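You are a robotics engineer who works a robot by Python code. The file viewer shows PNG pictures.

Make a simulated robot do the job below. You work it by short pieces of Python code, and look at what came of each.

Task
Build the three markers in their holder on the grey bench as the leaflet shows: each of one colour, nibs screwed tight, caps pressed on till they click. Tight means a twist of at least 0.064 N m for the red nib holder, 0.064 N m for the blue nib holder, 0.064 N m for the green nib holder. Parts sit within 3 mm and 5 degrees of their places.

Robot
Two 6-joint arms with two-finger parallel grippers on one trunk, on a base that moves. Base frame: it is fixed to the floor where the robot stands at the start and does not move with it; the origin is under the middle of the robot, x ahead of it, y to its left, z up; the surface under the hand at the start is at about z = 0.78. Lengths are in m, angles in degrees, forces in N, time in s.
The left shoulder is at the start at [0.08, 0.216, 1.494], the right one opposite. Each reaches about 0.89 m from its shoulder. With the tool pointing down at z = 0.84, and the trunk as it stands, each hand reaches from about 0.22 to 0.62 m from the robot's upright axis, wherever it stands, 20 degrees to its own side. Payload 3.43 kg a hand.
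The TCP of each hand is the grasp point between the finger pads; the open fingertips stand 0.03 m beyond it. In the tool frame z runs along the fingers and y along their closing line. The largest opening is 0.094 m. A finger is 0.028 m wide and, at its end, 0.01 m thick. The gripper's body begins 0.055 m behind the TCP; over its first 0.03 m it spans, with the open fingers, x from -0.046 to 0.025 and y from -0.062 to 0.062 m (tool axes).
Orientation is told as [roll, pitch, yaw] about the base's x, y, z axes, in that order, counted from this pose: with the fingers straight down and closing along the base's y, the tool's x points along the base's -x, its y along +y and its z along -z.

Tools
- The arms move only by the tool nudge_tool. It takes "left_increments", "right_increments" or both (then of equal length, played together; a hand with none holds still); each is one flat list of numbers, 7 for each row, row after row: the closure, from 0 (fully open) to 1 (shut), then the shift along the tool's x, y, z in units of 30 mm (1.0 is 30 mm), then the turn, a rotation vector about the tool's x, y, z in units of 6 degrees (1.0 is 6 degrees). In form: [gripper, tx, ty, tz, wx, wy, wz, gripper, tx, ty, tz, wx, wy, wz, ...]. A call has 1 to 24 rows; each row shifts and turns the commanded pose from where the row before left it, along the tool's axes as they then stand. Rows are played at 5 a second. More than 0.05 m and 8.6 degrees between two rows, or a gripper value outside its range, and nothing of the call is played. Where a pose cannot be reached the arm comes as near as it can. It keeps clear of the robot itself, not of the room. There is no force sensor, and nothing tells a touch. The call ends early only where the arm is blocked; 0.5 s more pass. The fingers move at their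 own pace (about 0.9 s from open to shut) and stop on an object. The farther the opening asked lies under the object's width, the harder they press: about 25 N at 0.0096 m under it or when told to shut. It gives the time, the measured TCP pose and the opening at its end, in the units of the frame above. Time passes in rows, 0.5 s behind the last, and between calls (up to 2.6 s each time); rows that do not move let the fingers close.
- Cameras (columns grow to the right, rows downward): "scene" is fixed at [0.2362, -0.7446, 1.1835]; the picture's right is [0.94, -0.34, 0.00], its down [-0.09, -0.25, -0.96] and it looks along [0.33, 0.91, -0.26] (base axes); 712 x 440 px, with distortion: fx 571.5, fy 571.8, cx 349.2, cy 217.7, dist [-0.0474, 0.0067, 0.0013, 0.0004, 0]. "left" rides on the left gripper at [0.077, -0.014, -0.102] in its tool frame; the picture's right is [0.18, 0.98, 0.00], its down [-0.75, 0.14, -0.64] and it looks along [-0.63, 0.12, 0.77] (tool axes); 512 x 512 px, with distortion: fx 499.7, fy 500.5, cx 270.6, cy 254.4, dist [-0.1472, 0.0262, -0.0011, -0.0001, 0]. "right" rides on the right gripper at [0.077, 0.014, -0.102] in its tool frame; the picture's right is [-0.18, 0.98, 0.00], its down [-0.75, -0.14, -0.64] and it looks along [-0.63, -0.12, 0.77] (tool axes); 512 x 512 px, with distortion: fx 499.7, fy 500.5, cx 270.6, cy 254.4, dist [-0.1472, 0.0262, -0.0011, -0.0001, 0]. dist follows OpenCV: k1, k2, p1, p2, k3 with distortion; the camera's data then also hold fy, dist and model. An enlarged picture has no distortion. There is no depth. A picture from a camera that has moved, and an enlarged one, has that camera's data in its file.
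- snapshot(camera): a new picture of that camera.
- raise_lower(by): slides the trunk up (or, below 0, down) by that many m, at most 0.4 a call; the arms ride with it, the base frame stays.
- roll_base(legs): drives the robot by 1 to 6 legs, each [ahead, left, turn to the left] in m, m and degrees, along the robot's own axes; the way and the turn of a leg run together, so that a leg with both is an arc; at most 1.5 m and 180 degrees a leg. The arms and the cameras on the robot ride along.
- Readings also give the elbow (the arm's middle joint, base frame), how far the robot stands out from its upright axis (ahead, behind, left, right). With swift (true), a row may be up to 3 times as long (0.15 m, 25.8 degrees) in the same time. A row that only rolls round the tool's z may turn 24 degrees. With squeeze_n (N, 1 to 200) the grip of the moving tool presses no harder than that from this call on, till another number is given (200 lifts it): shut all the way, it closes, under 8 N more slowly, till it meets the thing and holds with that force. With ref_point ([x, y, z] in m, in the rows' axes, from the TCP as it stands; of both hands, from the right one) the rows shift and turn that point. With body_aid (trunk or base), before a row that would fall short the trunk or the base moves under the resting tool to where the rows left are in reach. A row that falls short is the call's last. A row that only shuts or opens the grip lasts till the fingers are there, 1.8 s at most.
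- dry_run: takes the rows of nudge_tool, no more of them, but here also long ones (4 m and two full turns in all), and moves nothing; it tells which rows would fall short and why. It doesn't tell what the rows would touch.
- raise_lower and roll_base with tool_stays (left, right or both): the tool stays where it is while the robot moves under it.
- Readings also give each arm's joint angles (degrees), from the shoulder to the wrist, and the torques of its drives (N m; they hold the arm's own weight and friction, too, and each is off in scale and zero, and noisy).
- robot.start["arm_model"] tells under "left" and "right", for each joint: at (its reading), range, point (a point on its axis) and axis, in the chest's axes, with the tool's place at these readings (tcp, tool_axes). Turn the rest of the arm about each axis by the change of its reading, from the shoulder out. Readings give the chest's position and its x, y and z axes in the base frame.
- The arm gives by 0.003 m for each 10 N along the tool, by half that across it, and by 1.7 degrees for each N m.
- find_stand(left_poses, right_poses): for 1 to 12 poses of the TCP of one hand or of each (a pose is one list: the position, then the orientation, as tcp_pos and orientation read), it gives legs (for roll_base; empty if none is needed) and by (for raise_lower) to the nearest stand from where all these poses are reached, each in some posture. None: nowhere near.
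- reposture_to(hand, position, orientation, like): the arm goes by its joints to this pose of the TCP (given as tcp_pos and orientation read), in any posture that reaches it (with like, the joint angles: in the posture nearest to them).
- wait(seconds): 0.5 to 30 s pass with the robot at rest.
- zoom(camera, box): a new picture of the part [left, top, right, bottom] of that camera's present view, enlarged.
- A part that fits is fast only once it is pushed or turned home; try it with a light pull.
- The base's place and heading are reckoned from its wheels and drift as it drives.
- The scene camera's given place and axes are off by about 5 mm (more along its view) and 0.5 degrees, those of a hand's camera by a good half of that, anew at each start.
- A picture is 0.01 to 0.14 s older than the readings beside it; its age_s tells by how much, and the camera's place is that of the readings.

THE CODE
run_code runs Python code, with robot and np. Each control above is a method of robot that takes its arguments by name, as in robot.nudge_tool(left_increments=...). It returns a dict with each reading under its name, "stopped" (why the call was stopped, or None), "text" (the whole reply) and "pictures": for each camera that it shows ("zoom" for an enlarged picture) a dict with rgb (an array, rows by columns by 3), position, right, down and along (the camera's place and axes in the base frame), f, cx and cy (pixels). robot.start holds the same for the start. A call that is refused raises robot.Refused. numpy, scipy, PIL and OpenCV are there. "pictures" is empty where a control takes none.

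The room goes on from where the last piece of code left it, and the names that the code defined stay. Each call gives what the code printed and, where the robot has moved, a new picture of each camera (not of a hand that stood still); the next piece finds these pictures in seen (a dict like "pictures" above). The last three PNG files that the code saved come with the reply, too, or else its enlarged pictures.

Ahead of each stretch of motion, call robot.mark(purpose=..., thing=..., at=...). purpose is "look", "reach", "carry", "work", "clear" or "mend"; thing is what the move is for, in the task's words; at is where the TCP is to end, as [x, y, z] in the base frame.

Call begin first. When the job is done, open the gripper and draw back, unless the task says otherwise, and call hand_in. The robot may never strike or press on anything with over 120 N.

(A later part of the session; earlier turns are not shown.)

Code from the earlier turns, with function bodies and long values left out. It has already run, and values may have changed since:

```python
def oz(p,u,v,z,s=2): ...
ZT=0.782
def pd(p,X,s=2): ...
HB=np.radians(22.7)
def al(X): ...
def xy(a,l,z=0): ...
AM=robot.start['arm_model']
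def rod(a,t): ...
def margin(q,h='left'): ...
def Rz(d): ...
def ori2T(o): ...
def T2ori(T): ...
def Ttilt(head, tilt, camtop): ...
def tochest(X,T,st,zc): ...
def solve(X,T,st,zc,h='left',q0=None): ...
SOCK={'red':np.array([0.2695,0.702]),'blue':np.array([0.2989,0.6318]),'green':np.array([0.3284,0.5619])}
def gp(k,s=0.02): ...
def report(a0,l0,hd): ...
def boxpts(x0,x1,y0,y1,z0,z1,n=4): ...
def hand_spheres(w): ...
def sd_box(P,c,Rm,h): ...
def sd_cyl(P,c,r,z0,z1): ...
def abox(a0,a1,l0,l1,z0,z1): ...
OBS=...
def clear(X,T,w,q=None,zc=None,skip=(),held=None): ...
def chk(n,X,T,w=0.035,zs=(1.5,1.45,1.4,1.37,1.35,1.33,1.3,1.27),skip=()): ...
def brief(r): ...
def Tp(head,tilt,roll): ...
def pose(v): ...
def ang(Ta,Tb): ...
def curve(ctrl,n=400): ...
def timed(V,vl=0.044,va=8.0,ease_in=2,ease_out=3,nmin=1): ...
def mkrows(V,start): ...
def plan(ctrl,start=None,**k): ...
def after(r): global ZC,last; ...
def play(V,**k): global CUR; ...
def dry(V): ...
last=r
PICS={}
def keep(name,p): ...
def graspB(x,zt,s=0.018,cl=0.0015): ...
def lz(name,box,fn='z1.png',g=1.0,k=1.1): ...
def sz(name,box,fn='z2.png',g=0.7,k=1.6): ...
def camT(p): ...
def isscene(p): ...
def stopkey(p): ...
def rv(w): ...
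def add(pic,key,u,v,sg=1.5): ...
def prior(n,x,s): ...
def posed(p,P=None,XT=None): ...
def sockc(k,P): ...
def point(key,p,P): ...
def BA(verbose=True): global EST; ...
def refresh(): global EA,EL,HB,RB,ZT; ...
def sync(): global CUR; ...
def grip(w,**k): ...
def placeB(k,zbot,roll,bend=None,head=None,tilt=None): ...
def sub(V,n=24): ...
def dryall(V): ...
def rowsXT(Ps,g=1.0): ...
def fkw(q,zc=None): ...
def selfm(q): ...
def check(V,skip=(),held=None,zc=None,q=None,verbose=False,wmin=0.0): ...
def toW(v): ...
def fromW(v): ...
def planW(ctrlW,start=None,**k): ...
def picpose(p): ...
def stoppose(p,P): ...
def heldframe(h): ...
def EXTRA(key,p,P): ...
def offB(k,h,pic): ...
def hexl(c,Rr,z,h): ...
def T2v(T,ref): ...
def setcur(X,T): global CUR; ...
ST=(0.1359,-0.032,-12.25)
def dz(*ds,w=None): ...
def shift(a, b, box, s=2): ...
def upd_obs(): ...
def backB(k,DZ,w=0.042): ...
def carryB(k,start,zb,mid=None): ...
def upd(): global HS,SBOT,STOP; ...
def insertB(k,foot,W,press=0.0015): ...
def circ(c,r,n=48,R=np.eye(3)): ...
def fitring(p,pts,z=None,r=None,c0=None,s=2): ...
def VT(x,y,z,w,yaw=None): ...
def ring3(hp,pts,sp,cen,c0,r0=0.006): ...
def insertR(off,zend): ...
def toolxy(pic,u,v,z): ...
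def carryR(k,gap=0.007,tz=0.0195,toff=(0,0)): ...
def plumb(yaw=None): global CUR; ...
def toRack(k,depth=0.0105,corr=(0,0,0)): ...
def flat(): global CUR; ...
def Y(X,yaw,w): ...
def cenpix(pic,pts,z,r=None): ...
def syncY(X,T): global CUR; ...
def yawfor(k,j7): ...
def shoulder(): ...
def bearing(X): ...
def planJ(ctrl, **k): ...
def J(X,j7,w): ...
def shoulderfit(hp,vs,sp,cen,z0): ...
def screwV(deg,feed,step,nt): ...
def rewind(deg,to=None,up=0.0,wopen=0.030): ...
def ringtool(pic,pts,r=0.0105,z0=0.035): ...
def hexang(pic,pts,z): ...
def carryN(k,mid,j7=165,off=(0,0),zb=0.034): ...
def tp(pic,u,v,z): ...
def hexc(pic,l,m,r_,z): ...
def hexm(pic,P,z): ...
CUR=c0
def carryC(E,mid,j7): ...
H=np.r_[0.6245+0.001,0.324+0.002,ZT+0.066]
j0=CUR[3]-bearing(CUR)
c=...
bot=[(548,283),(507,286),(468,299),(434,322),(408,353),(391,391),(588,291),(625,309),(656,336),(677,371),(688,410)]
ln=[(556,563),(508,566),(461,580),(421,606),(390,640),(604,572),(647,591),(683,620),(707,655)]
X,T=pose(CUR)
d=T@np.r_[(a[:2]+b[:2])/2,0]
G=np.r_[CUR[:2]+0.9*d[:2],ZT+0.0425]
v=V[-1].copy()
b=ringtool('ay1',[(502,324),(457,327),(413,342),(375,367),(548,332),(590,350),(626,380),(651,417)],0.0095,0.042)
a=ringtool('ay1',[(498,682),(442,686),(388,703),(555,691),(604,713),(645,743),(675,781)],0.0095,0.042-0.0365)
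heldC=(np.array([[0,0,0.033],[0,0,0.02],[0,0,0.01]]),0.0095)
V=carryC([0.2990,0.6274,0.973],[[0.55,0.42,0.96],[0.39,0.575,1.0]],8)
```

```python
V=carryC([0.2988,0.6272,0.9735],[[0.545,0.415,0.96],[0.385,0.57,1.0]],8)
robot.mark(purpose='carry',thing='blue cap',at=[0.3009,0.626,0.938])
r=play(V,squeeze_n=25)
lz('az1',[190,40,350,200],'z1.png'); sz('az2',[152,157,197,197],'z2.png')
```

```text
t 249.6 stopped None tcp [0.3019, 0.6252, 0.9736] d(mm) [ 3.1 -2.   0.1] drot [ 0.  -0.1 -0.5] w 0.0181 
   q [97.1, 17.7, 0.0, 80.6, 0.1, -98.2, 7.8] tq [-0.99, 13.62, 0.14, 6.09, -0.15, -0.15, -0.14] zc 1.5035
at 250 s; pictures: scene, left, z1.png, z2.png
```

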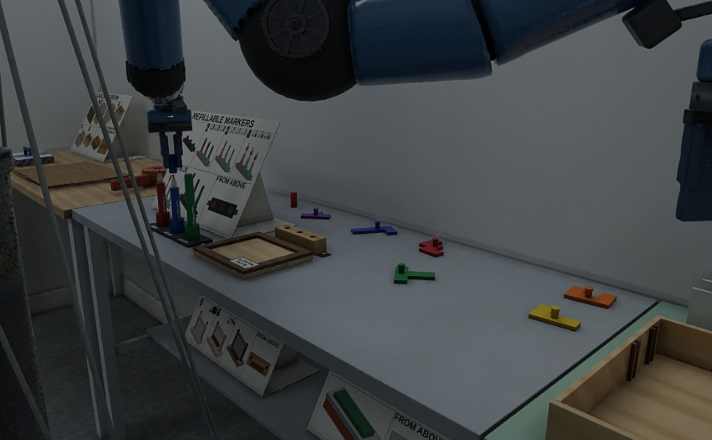

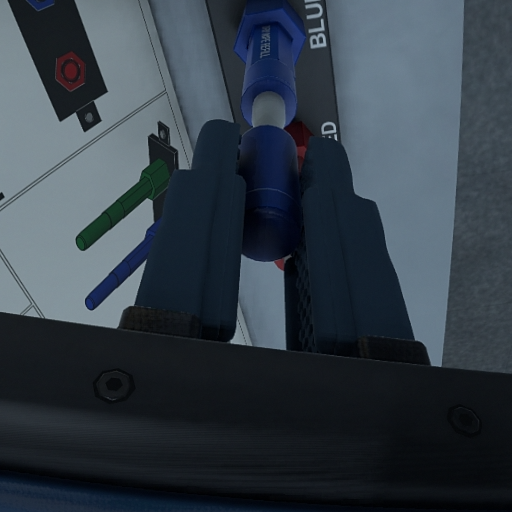

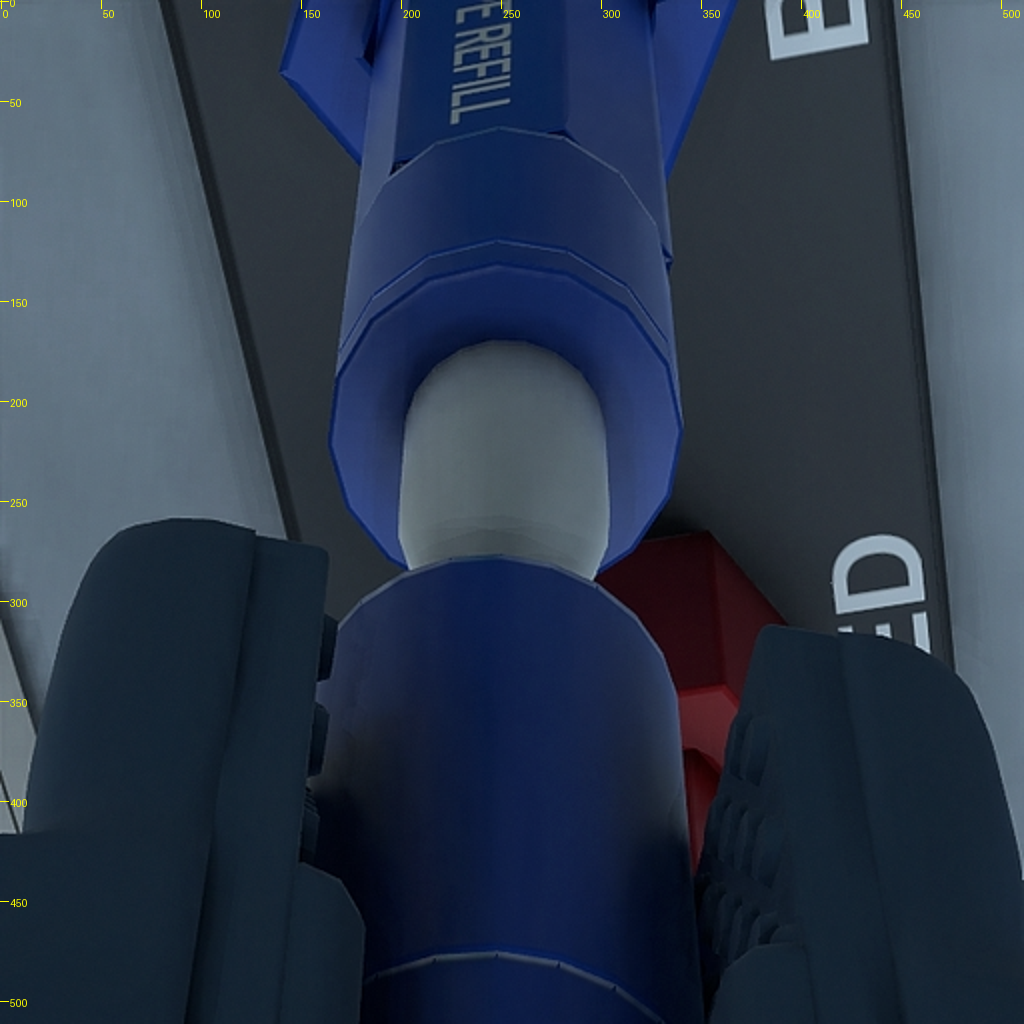

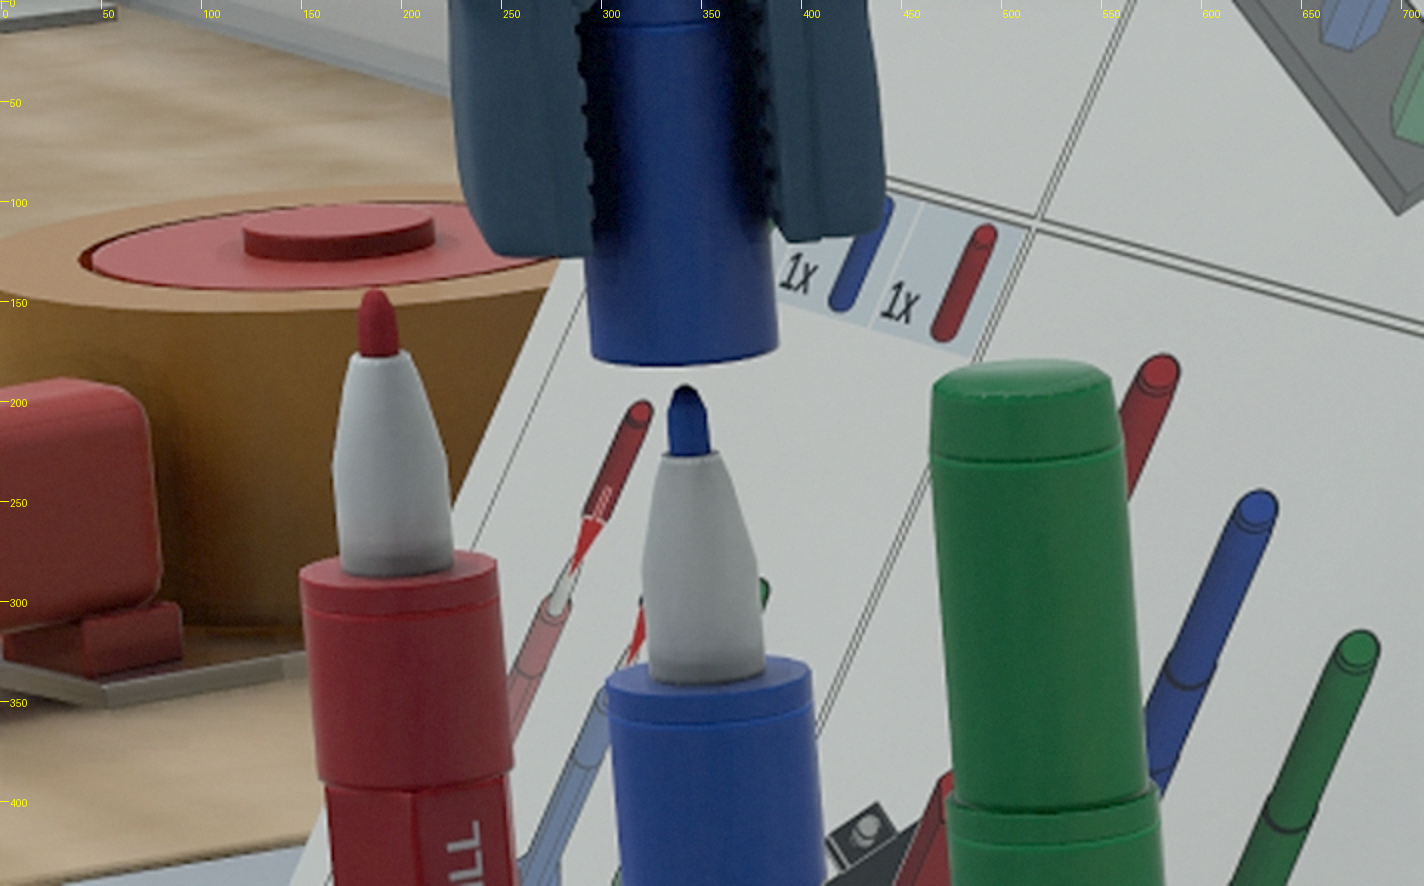

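```python
nb=[(499,263),(569,272),(627,309),(668,364),(684,431),(671,501),(632,559),(430,278),(372,318),(337,375),(327,444),(347,514),(392,567)]
cr=[(503,554),(451,557),(402,574),(359,602),(554,562),(601,582),(640,614),(667,654)]
nk=ring3('az1',nb,'az2',(708,676),np.r_[SOCK['blue'],0.8947],0.0105)
rm=ring3('az1',cr,'az2',(685,350),np.r_[SOCK['blue'],0.93],0.0095)
print('nib-cap',((nk-rm)*1e3).round(2))
R_=ringtool('az1',cr,0.0095,0.042); N_=ringtool('az1',nb,0.0105,0.042+rm[2]-nk[2])
off=N_[:2]-R_[:2]; X,T=pose(CUR); print('tool',off*1e3,'base',(T@np.r_[off,0])*1e3)
Sc=posed(PICS['az2']); print(pd(Sc,nk[:3]),pd(Sc,np.r_[rm[:2],nk[2]]))
```

```text
ring [0.3014 0.6257 0.896  0.0106] res 1.4 [6.8 0.3]
  ring [0.3016 0.6264 0.931  0.01  ] res 3.1 [5.3 0.4]
nib-cap [ -0.22  -0.8  -35.06   0.61]
  free [ 0.0005 -0.0001  0.0401] with z fixed [-0.0004  0.0001]
  free [0.0004 0.0004 0.0755] with z fixed [-0.0002  0.0005]
tool [0.2114 0.4595] base [-0.4471 -0.2365  0.    ]
[[714.8174 676.3314]] [[716.474  674.6698]]
at 250 s; pictures: none, as the robot has not moved
```

```python
robot.mark(purpose='work',thing='blue cap',at=[0.3009,0.626,0.937])
a=CUR[:3].copy(); d=np.array([-0.0003,-0.0004,0])
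V=np.array([Y(a+d+[0,0,-z],CUR[3],0) for z in (0.007,0.018,0.027,0.033,0.038,0.042,0.046,0.0487)])
r=play(V,squeeze_n=25)
lz('ba1',[190,40,350,200],'z1.png'); sz('ba2',[152,157,197,197],'z2.png')
```

```text
t 251.3 stopped None tcp [0.3005, 0.6275, 0.9366] d(mm) [ 2.   0.7 11.8] drot [ 0.7 -0.3 -0.5] w 0.0184 
   q [97.1, 18.4, 0.0, 72.6, 0.1, -90.4, 7.7] tq [-0.83, 2.97, 0.2, -1.39, 0.05, 0.29, -0.02] zc 1.5036
at 251 s; pictures: scene, left, z1.png, z2.png
```

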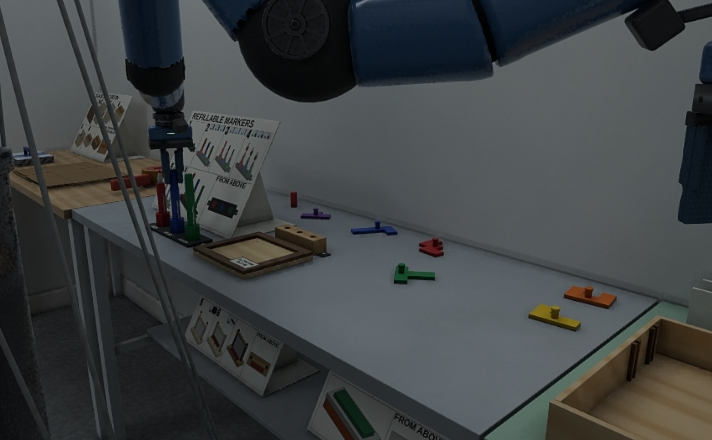

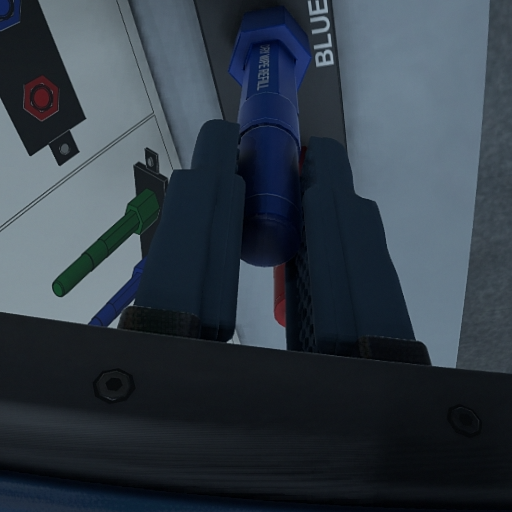

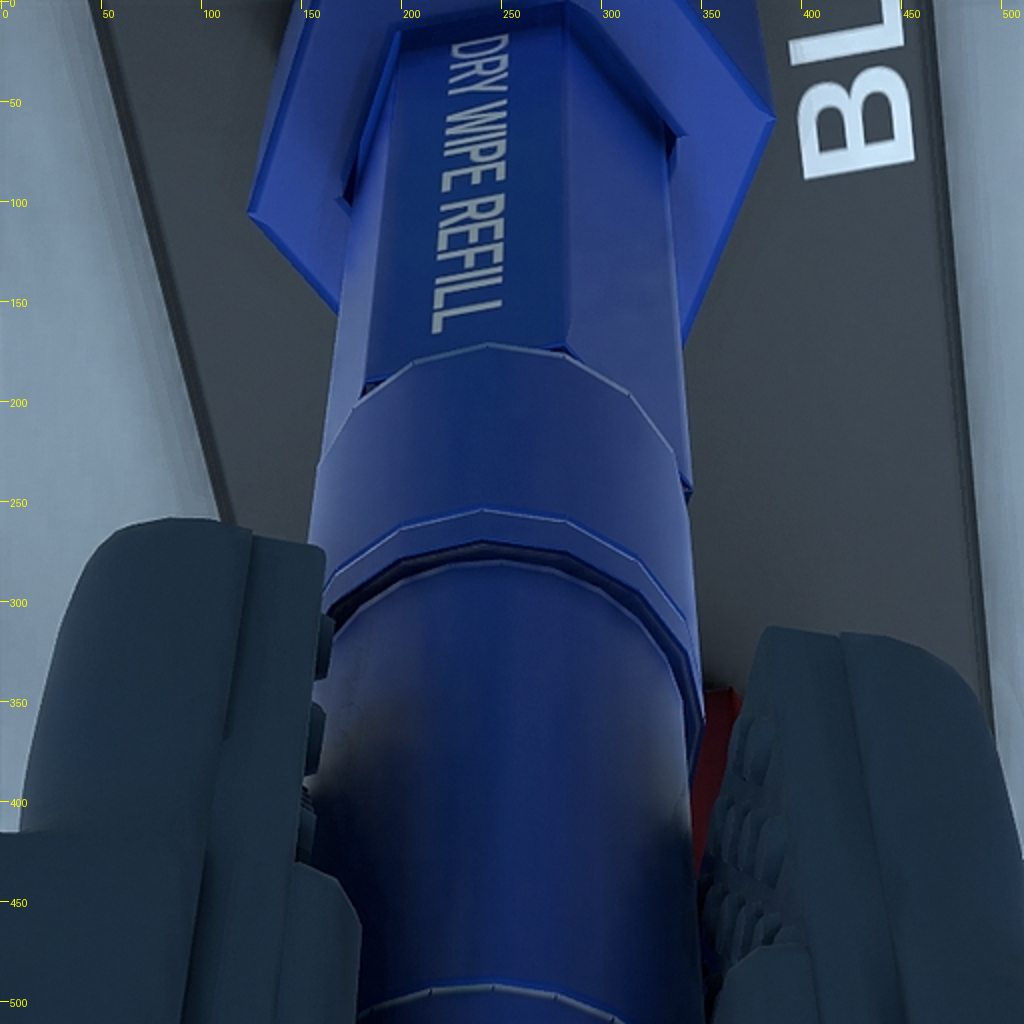

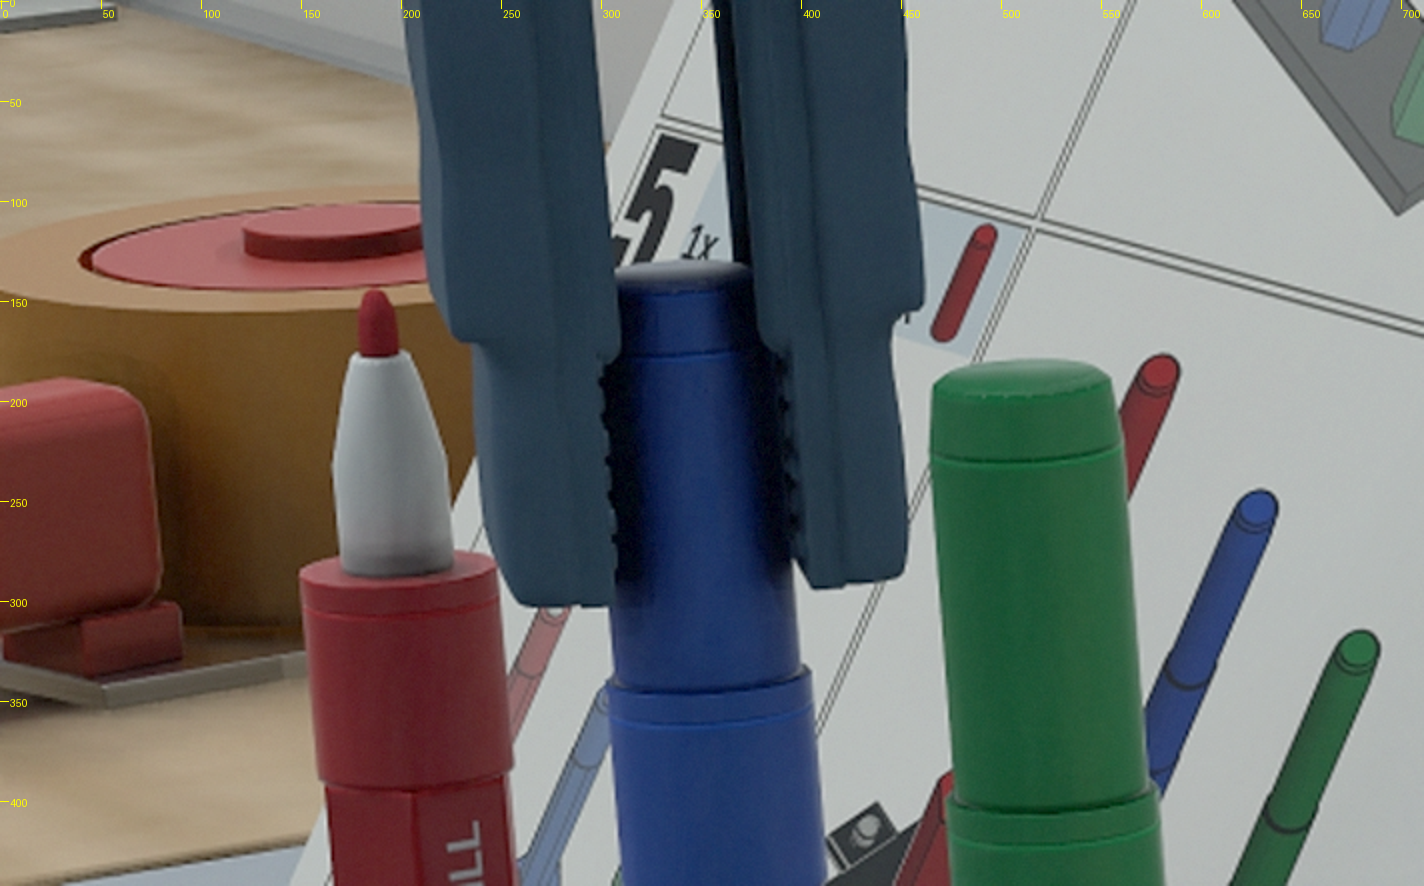

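```python
r=play(dz(0.006,0.006,0.004),squeeze_n=25)
lz('bb1',[190,40,350,200],'z1.png'); sz('bb2',[152,157,197,197],'z2.png')
print('cap',shift('ba2','bb2',(630,255,745,380)),'joint',shift('ba2','bb2',(590,640,830,760)))
```

```text
t 252.4 stopped None tcp [0.3009, 0.6252, 0.9415] d(mm) [ 2.4 -1.6  0.7] drot [ 0.6 -0.3 -0.5] w 0.0179 
   q [97.2, 17.6, 0.0, 75.0, 0.1, -92.1, 7.7] tq [-0.02, 12.61, -0.5, 5.93, 0.02, -0.58, -0.11] zc 1.5027
cap [ -8.47 -41.65   0.84] joint [ -3.22 -40.55   0.94]
at 252 s; pictures: scene, left, z1.png, z2.png
```

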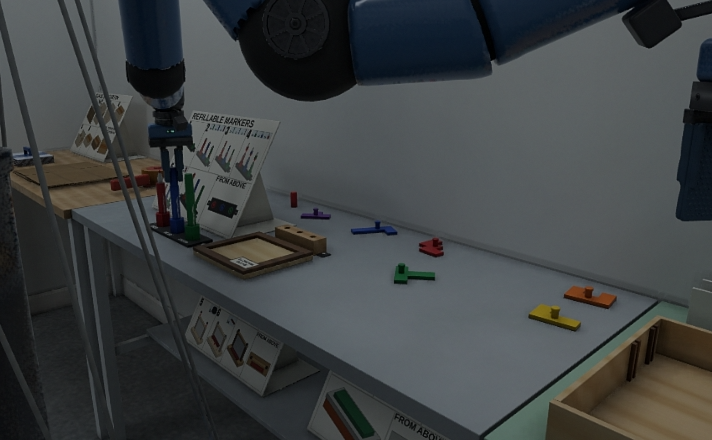

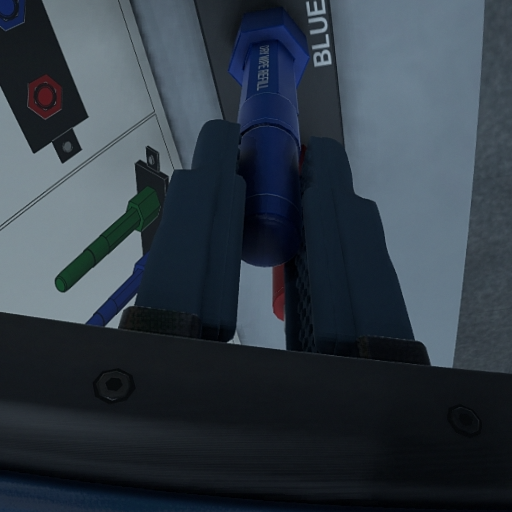

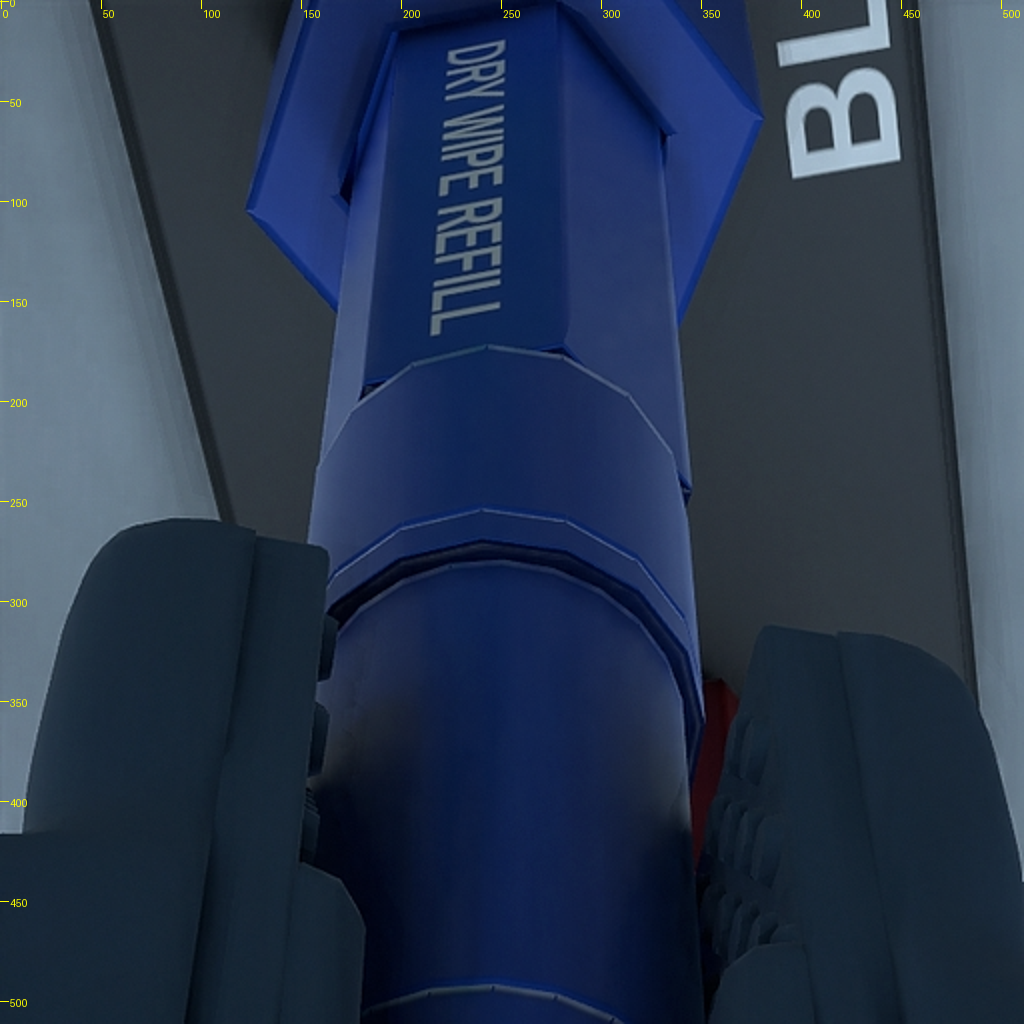

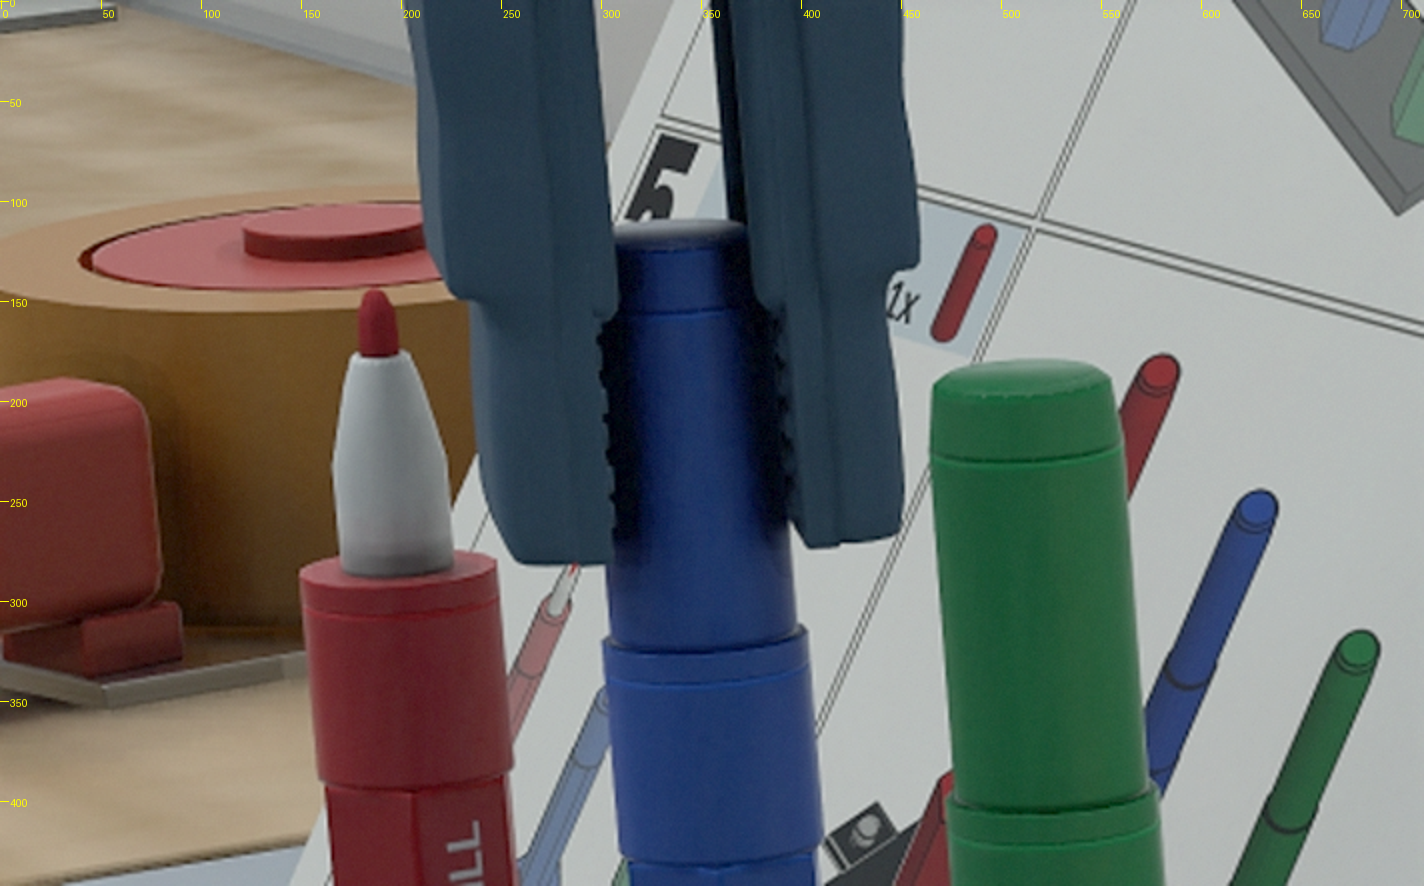

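```python
robot.mark(purpose='clear',thing='blue cap',at=[0.3009,0.626,0.99])
a=CUR[:3].copy()
V=np.array([Y(a+[0.0001,0.0001,-0.0028],CUR[3],0),Y(a+[0.0002,0.0002,-0.0052],CUR[3],0),Y(a+[0.0002,0.0002,-0.0052],CUR[3],0.038)])
r=play(V,squeeze_n=25)
sz('bc2',[152,157,197,197],'z2.png')
print('joint',shift('ba2','bc2',(590,640,830,760)))
OBS['mblue']=('c',OBS['mblue'][1],0.011,0.77,0.942)
sz('bc3',[240,150,400,250],'z3.png')
print(AM['left'], ST, last['text'])
```

```text
t 253.4 stopped None tcp [0.302, 0.627, 0.9345] d(mm) [ 3.3  0.  -1.1] drot [ 0.2 -0.1 -0.6] w 0.0379 
   q [97.0, 17.8, 0.0, 73.6, 0.0, -91.1, 7.9] tq [0.08, 14.13, -0.02, 5.95, 0.02, -0.18, -0.15] zc 1.5027
joint [ 3.23 -5.39  0.98]
{'at': [33.51, 8.69, 0.0, 101.24, 0.0, -109.93, -33.51], 'range': [[-107.0, 107.0], [-66.0, 124.0], [0.0, 0.0], [2.0, 147.0], [-164.0, 164.0], [-115.0, 115.0], [-172.0, 172.0]], 'point': [[0.0796, 0.2156, 0.1021], [0.0796, 0.2156, 0.0002], [0.0934, 0.2247, -0.1072], [0.1559, 0.266, -0.3524], [0.2461, 0.3257, -0.3526], [0.4153, 0.4378, -0.279], [0.4153, 0.4378, -0.349]], 'axis': [[-0.0002, 0.0, 1.0], [0.5521, -0.8338, 0.0001], [0.0, 0.0, 0.0], [0.5521, -0.8338, 0.0001], [-0.7838, -0.519, -0.341], [0.5521, -0.8338, 0.0001], [-0.0001, 0.0, 1.0]], 'slides': [False, False, False, False, False, False, False], 'tcp': [0.4153, 0.4378, -0.484], 'tool_axes': [[-1.0, -0.0001, -0.0001], [-0.0001, 1.0, 0.0], [0.0001, 0.0, -1.0]]} (0.1359, -0.032, -12.25) clock: 253.4
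left_tcp_pos: [0.302, 0.627, 0.9345]
left_orientation: [-0.1, -0.2, 92.6]
left_grip_width: 0.0379
left_joint angles: [97.0, 17.8, 0.0, 73.6, 0.0, -91.1, 7.9]
left_joint torques: [0.08, 14.13, -0.02, 5.95, 0.02, -0.18, -0.15]
left_elbow: [0.2743, 0.3078, 1.1685]
right_tcp_pos: [0.6286, -0.4892, 1.0967]
right_orientation: [0.0, -0.1, -12.2]
right_grip_width: 0.094
right_joint angles: [14.4, 29.2, 0.0, 85.0, 0.0, -114.2, -14.4]
right_joint torques: [1.77, 16.05, -1.65, 6.57, -0.3, -0.31, -0.31]
right_elbow: [0.357, -0.3522, 1.2064]
left joints allow a turn about the tool's z of: [180.0, -160.0]
trunk travel left (down, up): [-0.836, 0.004]
robot x, y, heading: [0.1356, -0.0322, -12.2]
stands out: [0.626, 0.398, 0.727, 0.405]
chest position: [0.1359, -0.0303, 1.5027]
chest axes: [[0.9773, -0.2119, -0.0002], [0.2119, 0.9773, -0.0005], [0.0003, 0.0004, 1.0]]
at 254 s; pictures: scene, left, z2.png, z3.png
```

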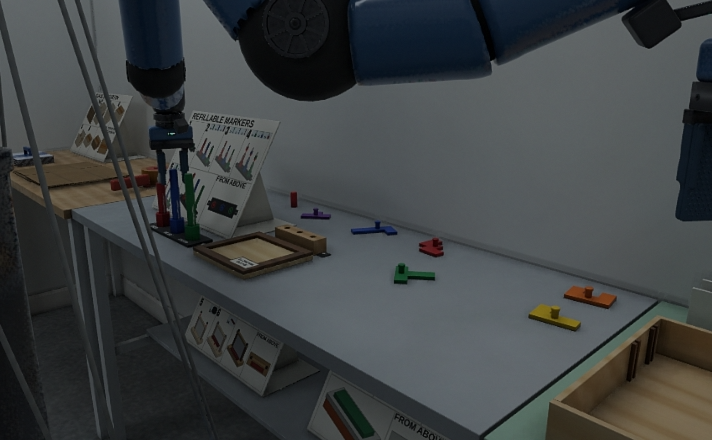

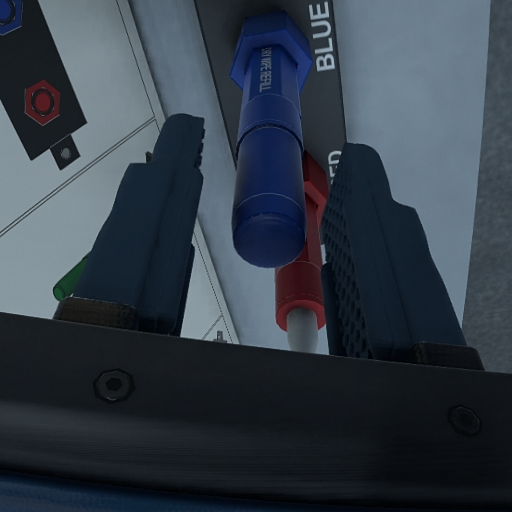

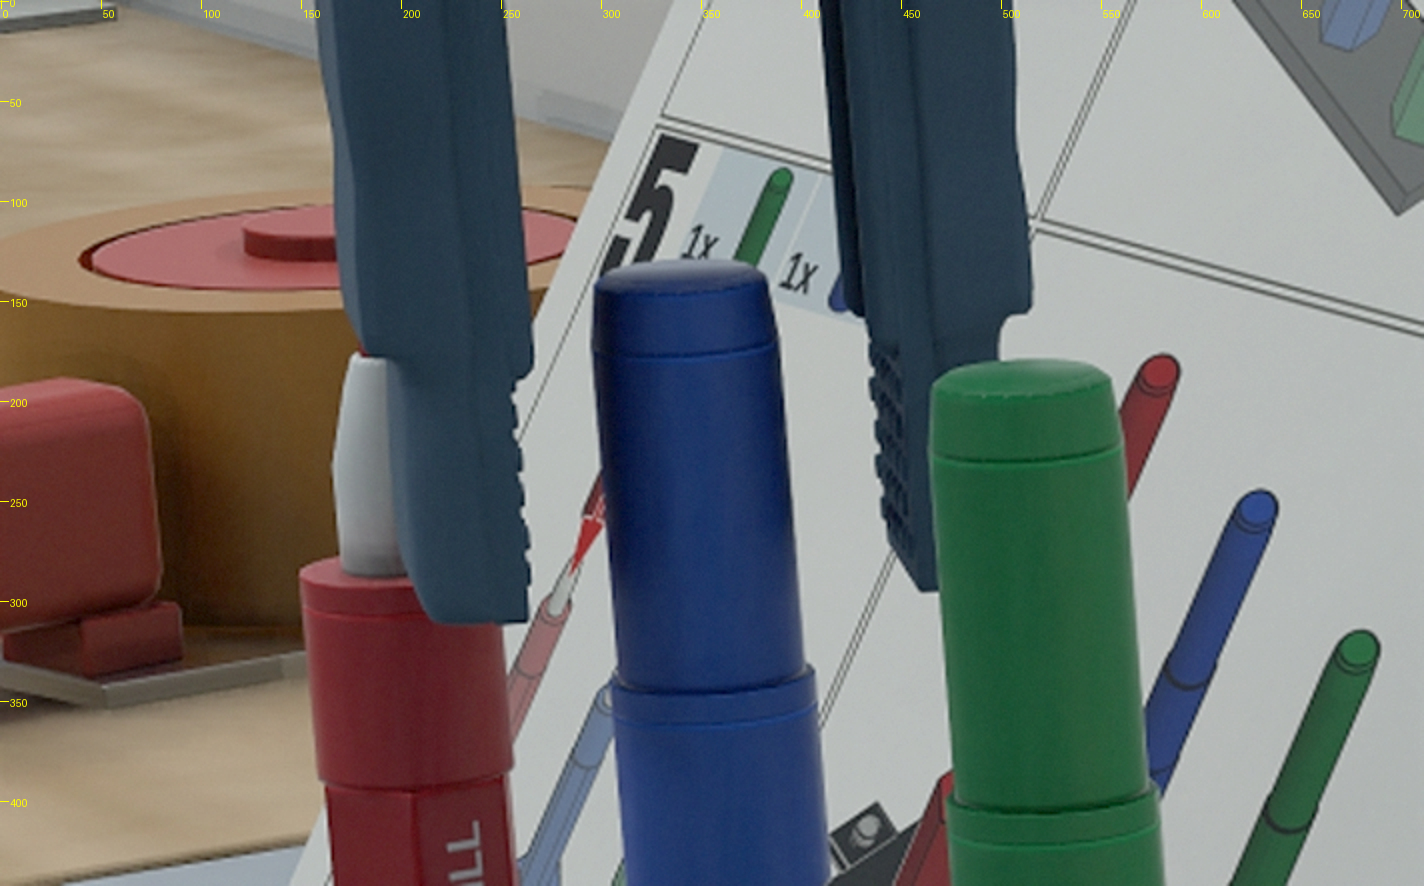

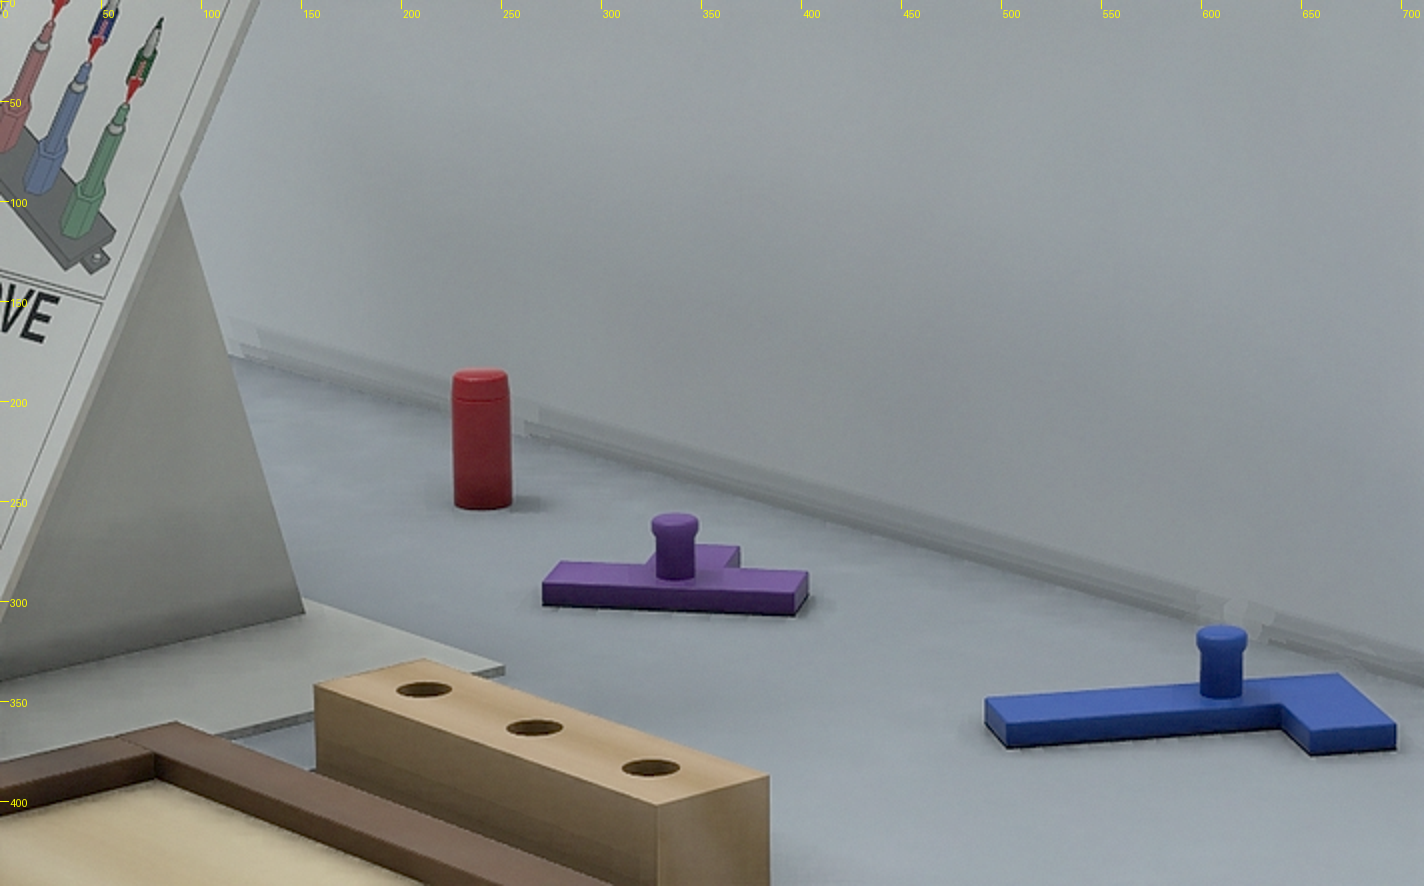

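```python
CR=np.array([0.632,0.795,ZT])
p=posed(PICS['bc3']); print('scene: cap base',oz(p,483,504,ZT),al(oz(p,483,504,ZT)), pd(p,CR),pd(p,CR+[0,0,0.045]))
def stand(a,l,hd): X=xy(a,l); return (X[0],X[1],hd+HB)
print('now',al([ST[0],ST[1]]),ST[2]-HB)
def gp(C,h,t,s,zg):
    T=Tp(h+HB,t,0); return np.r_[C[:2],C[2]+zg]-T[:,2]*s,T
def ev(st,zc,X,T,w=0.036,skip=('capR',),held=None,q0=None):
    global ST
    s0=ST; ST=st
    try:
        q,e=solve(X,T,st,zc,q0=q0)
        if e>1e-3 or margin(q)[:5].min()<2 or q[3]<12 or selfm(q)<1: return None
        return q,clear(X,T,w,q,zc,skip,held)
    finally: ST=s0
import time
t0=time.time()
for zc in (1.33,1.30,1.27,1.24):
    best=[]
    for h in range(50,95,5):
        for t in (35,40,45,50,55,60,65):
            X,T=gp(CR,h,t,0.016,0.03); o=ev(ST,zc,X,T)
            if o:
                c=[x for x in o[1] if x[0]!='table']; tb=dict(o[1])['table']
                best.append((round(min(c[0][1],tb+0.015),3),h,t,o[0].round(0),[(k,round(v,3)) for k,v in o[1][:4]]))
    best.sort(key=lambda a:-a[0]); print(zc,len(best))
    for b in best[:3]: print('   ',b)
print(time.time()-t0)
```

```text
scene: cap base [0.6304 0.7915 0.7812] [0.887  0.4869 0.7812] [[485.3814 501.2078]] [[482.1552 364.8538]]
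now [ 0.113 -0.082] -12.646189740202713
1.33 21
    (-0.022, 70, 60, array([ 68.,  45.,   0.,  17., -77., -13.,  84.]), [('leaflet', -0.022), ('leafback', -0.007), ('table', -0.004), ('purple', -0.002)])
    (-0.025, 70, 55, array([ 68.,  45.,   0.,  21., -45., -17.,  52.]), [('leaflet', -0.025), ('leafback', 0.007), ('purple', 0.007), ('table', 0.01)])
    (-0.03, 65, 65, array([  70.,   46.,    0.,   12., -132.,  -10.,  136.]), [('leaflet', -0.03), ('leafback', -0.03), ('table', -0.017), ('purple', 0.004)])
1.3 51
    (-0.003, 85, 55, array([ 64.,  48.,   0.,  22., -56., -33.,  73.]), [('purpleknob', -0.003), ('leaflet', 0.001), ('purple', 0.001), ('table', 0.01)])
    (-0.006, 80, 55, array([ 65.,  43.,   0.,  31., -47., -31.,  59.]), [('leaflet', -0.006), ('purple', 0.001), ('purpleknob', 0.005), ('table', 0.01)])
    (-0.008, 85, 50, array([ 65.,  49.,   0.,  21., -47., -35.,  64.]), [('leaflet', -0.008), ('purpleknob', 0.004), ('table', 0.01), ('purple', 0.014)])
1.27 62
    (0.0, 90, 50, array([ 63.,  47.,   0.,  31., -43., -45.,  61.]), [('purpleknob', 0.0), ('leaflet', 0.005), ('table', 0.01), ('purple', 0.014)])
    (-0.003, 80, 55, array([ 65.,  39.,   0.,  44., -38., -38.,  48.]), [('leaflet', -0.003), ('purple', 0.001), ('purpleknob', 0.005), ('leafback', 0.006)])
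    (-0.003, 85, 50, array([ 65.,  44.,   0.,  38., -37., -43.,  52.]), [('leaflet', -0.003), ('purpleknob', 0.004), ('table', 0.01), ('purple', 0.014)])
1.24 63
    (0.0, 80, 55, array([ 65.,  38.,   0.,  52., -34., -43.,  42.]), [('leaflet', 0.0), ('leafback', 0.0), ('purple', 0.001), ('purpleknob', 0.005)])
    (0.0, 85, 50, array([ 65.,  42.,   0.,  47., -34., -49.,  46.]), [('leaflet', 0.0), ('purpleknob', 0.004), ('table', 0.01), ('purple', 0.014)])
    (0.0, 90, 50, array([ 63.,  45.,   0.,  42., -39., -51.,  54.]), [('purpleknob', 0.0), ('leaflet', 0.009), ('table', 0.01), ('purple', 0.014)])
13.44026231765747
at 254 s; pictures: none, as the robot has not moved
```

```python
HBd=np.degrees(HB); CR=np.array([0.631,0.7935,ZT])
def stand(a,l,hd): X=xy(a,l); return (X[0],X[1],hd+HBd)
def gp(C,h,t,s,zg):
    T=Tp(h+HBd,t,0); return np.r_[C[:2],C[2]+zg]-T[:,2]*s,T
t0=time.time()
for st,nm in [(ST,'now'),(stand(0.15,-0.082,-35),'a15'),(stand(0.185,-0.082,-35),'a185'),(stand(0.185,-0.03,-35),'a185 l-3')]:
  for zc in (1.40,1.35,1.31):
    best=[]
    for h in range(55,90,6):
        for t in (35,42,49,56):
            X,T=gp(CR,h,t,0.016,0.032); o=ev(st,zc,X,T)
            if o:
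                c=[x for x in o[1] if x[0]!='table']; tb=dict(o[1])['table']
                best.append((round(min(c[0][1],tb+0.015),3),h,t,o[0].round(0),[(k,round(v,3)) for k,v in o[1][:4]]))
    best.sort(key=lambda a:-a[0]); print(nm,zc,len(best))
    for b in best[:2]: print('   ',b)
print(time.time()-t0)
```

```text
now 1.4 0
now 1.35 0
now 1.31 5
    (-0.001, 61, 56, array([ 64.,  47.,   0.,  21., -60., -30.,  75.]), [('leaflet', -0.001), ('purple', 0.0), ('purpleknob', 0.001), ('table', 0.009)])
    (-0.008, 55, 56, array([ 66.,  42.,   0.,  32., -47., -28.,  57.]), [('leaflet', -0.008), ('purple', 0.001), ('table', 0.009), ('leafback', 0.01)])
a15 1.4 0
a15 1.35 7
    (0.0, 61, 56, array([ 66.,  40.,   0.,  26., -61., -28.,  76.]), [('purple', 0.0), ('purpleknob', 0.001), ('leaflet', 0.001), ('table', 0.009)])
    (-0.006, 55, 56, array([ 68.,  36.,   0.,  34., -50., -24.,  60.]), [('leaflet', -0.006), ('purple', 0.001), ('table', 0.009), ('purpleknob', 0.011)])
a15 1.31 17
    (0.005, 79, 49, array([ 63.,  53.,   0.,  12., -56., -45.,  85.]), [('purpleknob', 0.005), ('table', 0.012), ('wall', 0.013), ('leaflet', 0.014)])
    (0.004, 67, 49, array([ 66.,  39.,   0.,  41., -40., -44.,  57.]), [('leaflet', 0.004), ('purpleknob', 0.005), ('table', 0.012), ('purple', 0.019)])
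a185 1.4 3
    (-0.011, 55, 56, array([ 70.,  38.,   0.,  19., -80., -17.,  91.]), [('leaflet', -0.011), ('purple', 0.001), ('table', 0.009), ('purpleknob', 0.011)])
    (-0.02, 55, 49, array([ 71.,  38.,   0.,  25., -44., -21.,  55.]), [('leaflet', -0.02), ('table', 0.012), ('purpleknob', 0.018), ('purple', 0.019)])
a185 1.35 19
    (0.005, 67, 49, array([ 67.,  34.,   0.,  42., -41., -40.,  58.]), [('purpleknob', 0.005), ('leaflet', 0.006), ('table', 0.012), ('purple', 0.019)])
    (0.005, 79, 49, array([ 65.,  43.,   0.,  24., -54., -45.,  81.]), [('purpleknob', 0.005), ('table', 0.012), ('wall', 0.013), ('leaflet', 0.018)])
a185 1.31 24
    (0.011, 79, 42, array([ 66.,  39.,   0.,  44., -36., -58.,  61.]), [('leaflet', 0.011), ('wall', 0.011), ('table', 0.012), ('purpleknob', 0.021)])
    (0.01, 85, 49, array([ 64.,  42.,   0.,  36., -49., -57.,  77.]), [('wall', 0.01), ('purpleknob', 0.01), ('table', 0.012), ('purple', 0.019)])
a185 l-3 1.4 15
    (0.001, 73, 49, array([ 61.,  39.,   0.,  22., -59., -40.,  87.]), [('leaflet', 0.001), ('purpleknob', 0.004), ('table', 0.012), ('wall', 0.017)])
    (-0.004, 61, 56, array([ 63.,  29.,   0.,  36., -64., -30.,  80.]), [('leaflet', -0.004), ('purple', 0.0), ('purpleknob', 0.001), ('table', 0.009)])
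a185 l-3 1.35 24
    (0.01, 85, 49, array([ 59.,  39.,   0.,  33., -52., -57.,  85.]), [('wall', 0.01), ('purpleknob', 0.01), ('table', 0.012), ('leaflet', 0.016)])
    (0.005, 79, 49, array([ 60.,  34.,   0.,  42., -49., -54.,  76.]), [('purpleknob', 0.005), ('table', 0.012), ('leaflet', 0.013), ('wall', 0.013)])
a185 l-3 1.31 24
    (0.01, 85, 49, array([ 59.,  35.,   0.,  49., -47., -64.,  75.]), [('wall', 0.01), ('purpleknob', 0.01), ('table', 0.012), ('purple', 0.019)])
    (0.008, 85, 42, array([ 61.,  36.,   0.,  50., -39., -67.,  69.]), [('leaflet', 0.008), ('wall', 0.009), ('table', 0.012), ('purpleknob', 0.024)])
37.727375745773315
at 254 s; pictures: none, as the robot has not moved
```

```python
print(robot.start['text'][:1500])
print([(k,np.asarray(v['rgb']).shape,round(v['f'])) for k,v in PICS.items() if v['f']<600])
full=[k for k,v in PICS.items() if v['f']<510 and np.asarray(v['rgb']).shape[0]==512]
from PIL import Image
ims=[np.asarray(PICS[k]['rgb']).astype(np.uint8) for k in full[:6]]
while len(ims)<6: ims.append(np.zeros((512,512,3),np.uint8))
M=np.vstack([np.hstack(ims[:3]),np.hstack(ims[3:6])]); M=(255*(M/255.)**0.6).astype(np.uint8); Image.fromarray(M).save('m.png'); print(full)
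s=robot.snapshot(camera='scene')['pictures']['scene']; Image.fromarray((255*(np.asarray(s['rgb'])/255.)**0.55).astype(np.uint8)).resize((1424,880),Image.BICUBIC).save('s.png')
s=robot.snapshot(camera='right')['pictures']['right']; Image.fromarray((255*(np.asarray(s['rgb'])/255.)**0.7).astype(np.uint8)).save('r.png')
```

```text
clock: 0.0
left_tcp_pos: [0.4149, 0.4389, 1.0108]
left_orientation: [0.0, -0.1, 0.0]
left_grip_width: 0.0941
left_joint angles: [33.5, 8.7, 0.0, 101.2, 0.0, -109.9, -33.5]
left_joint torques: [-0.36, 11.34, 0.3, 5.55, -0.07, -0.09, -0.13]
left_elbow: [0.1575, 0.2663, 1.1424]
right_tcp_pos: [0.5784, -0.3427, 1.0859]
right_orientation: [0.0, 0.0, 0.0]
right_grip_width: 0.094
right_joint angles: [14.3, 29.1, 0.0, 84.9, 0.0, -114.0, -14.3]
right_joint torques: [1.38, 15.72, -1.55, 7.52, -0.17, -0.37, -0.32]
right_elbow: [0.2819, -0.2672, 1.1967]
trunk travel left (down, up): [-0.826, 0.014]
robot x, y, heading: [0.0011, -0.0044, -0.1]
stands out: [0.626, 0.332, 0.5, 0.405]
chest position: [0.001, 0.0003, 1.4942]
chest axes: [[1.0, 0.0, -0.0002], [0.0, 1.0, 0.0], [0.0002, 0.0, 1.0]]
[('L1', (512, 512, 3), 500), ('L2', (512, 512, 3), 500), ('L3', (512, 512, 3), 500), ('E5', (512, 512, 3), 500), ('Q1', (512, 512, 3), 500)]
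['L1', 'L2', 'L3', 'E5', 'Q1']
at 254 s; pictures: m.png, s.png, r.png
```

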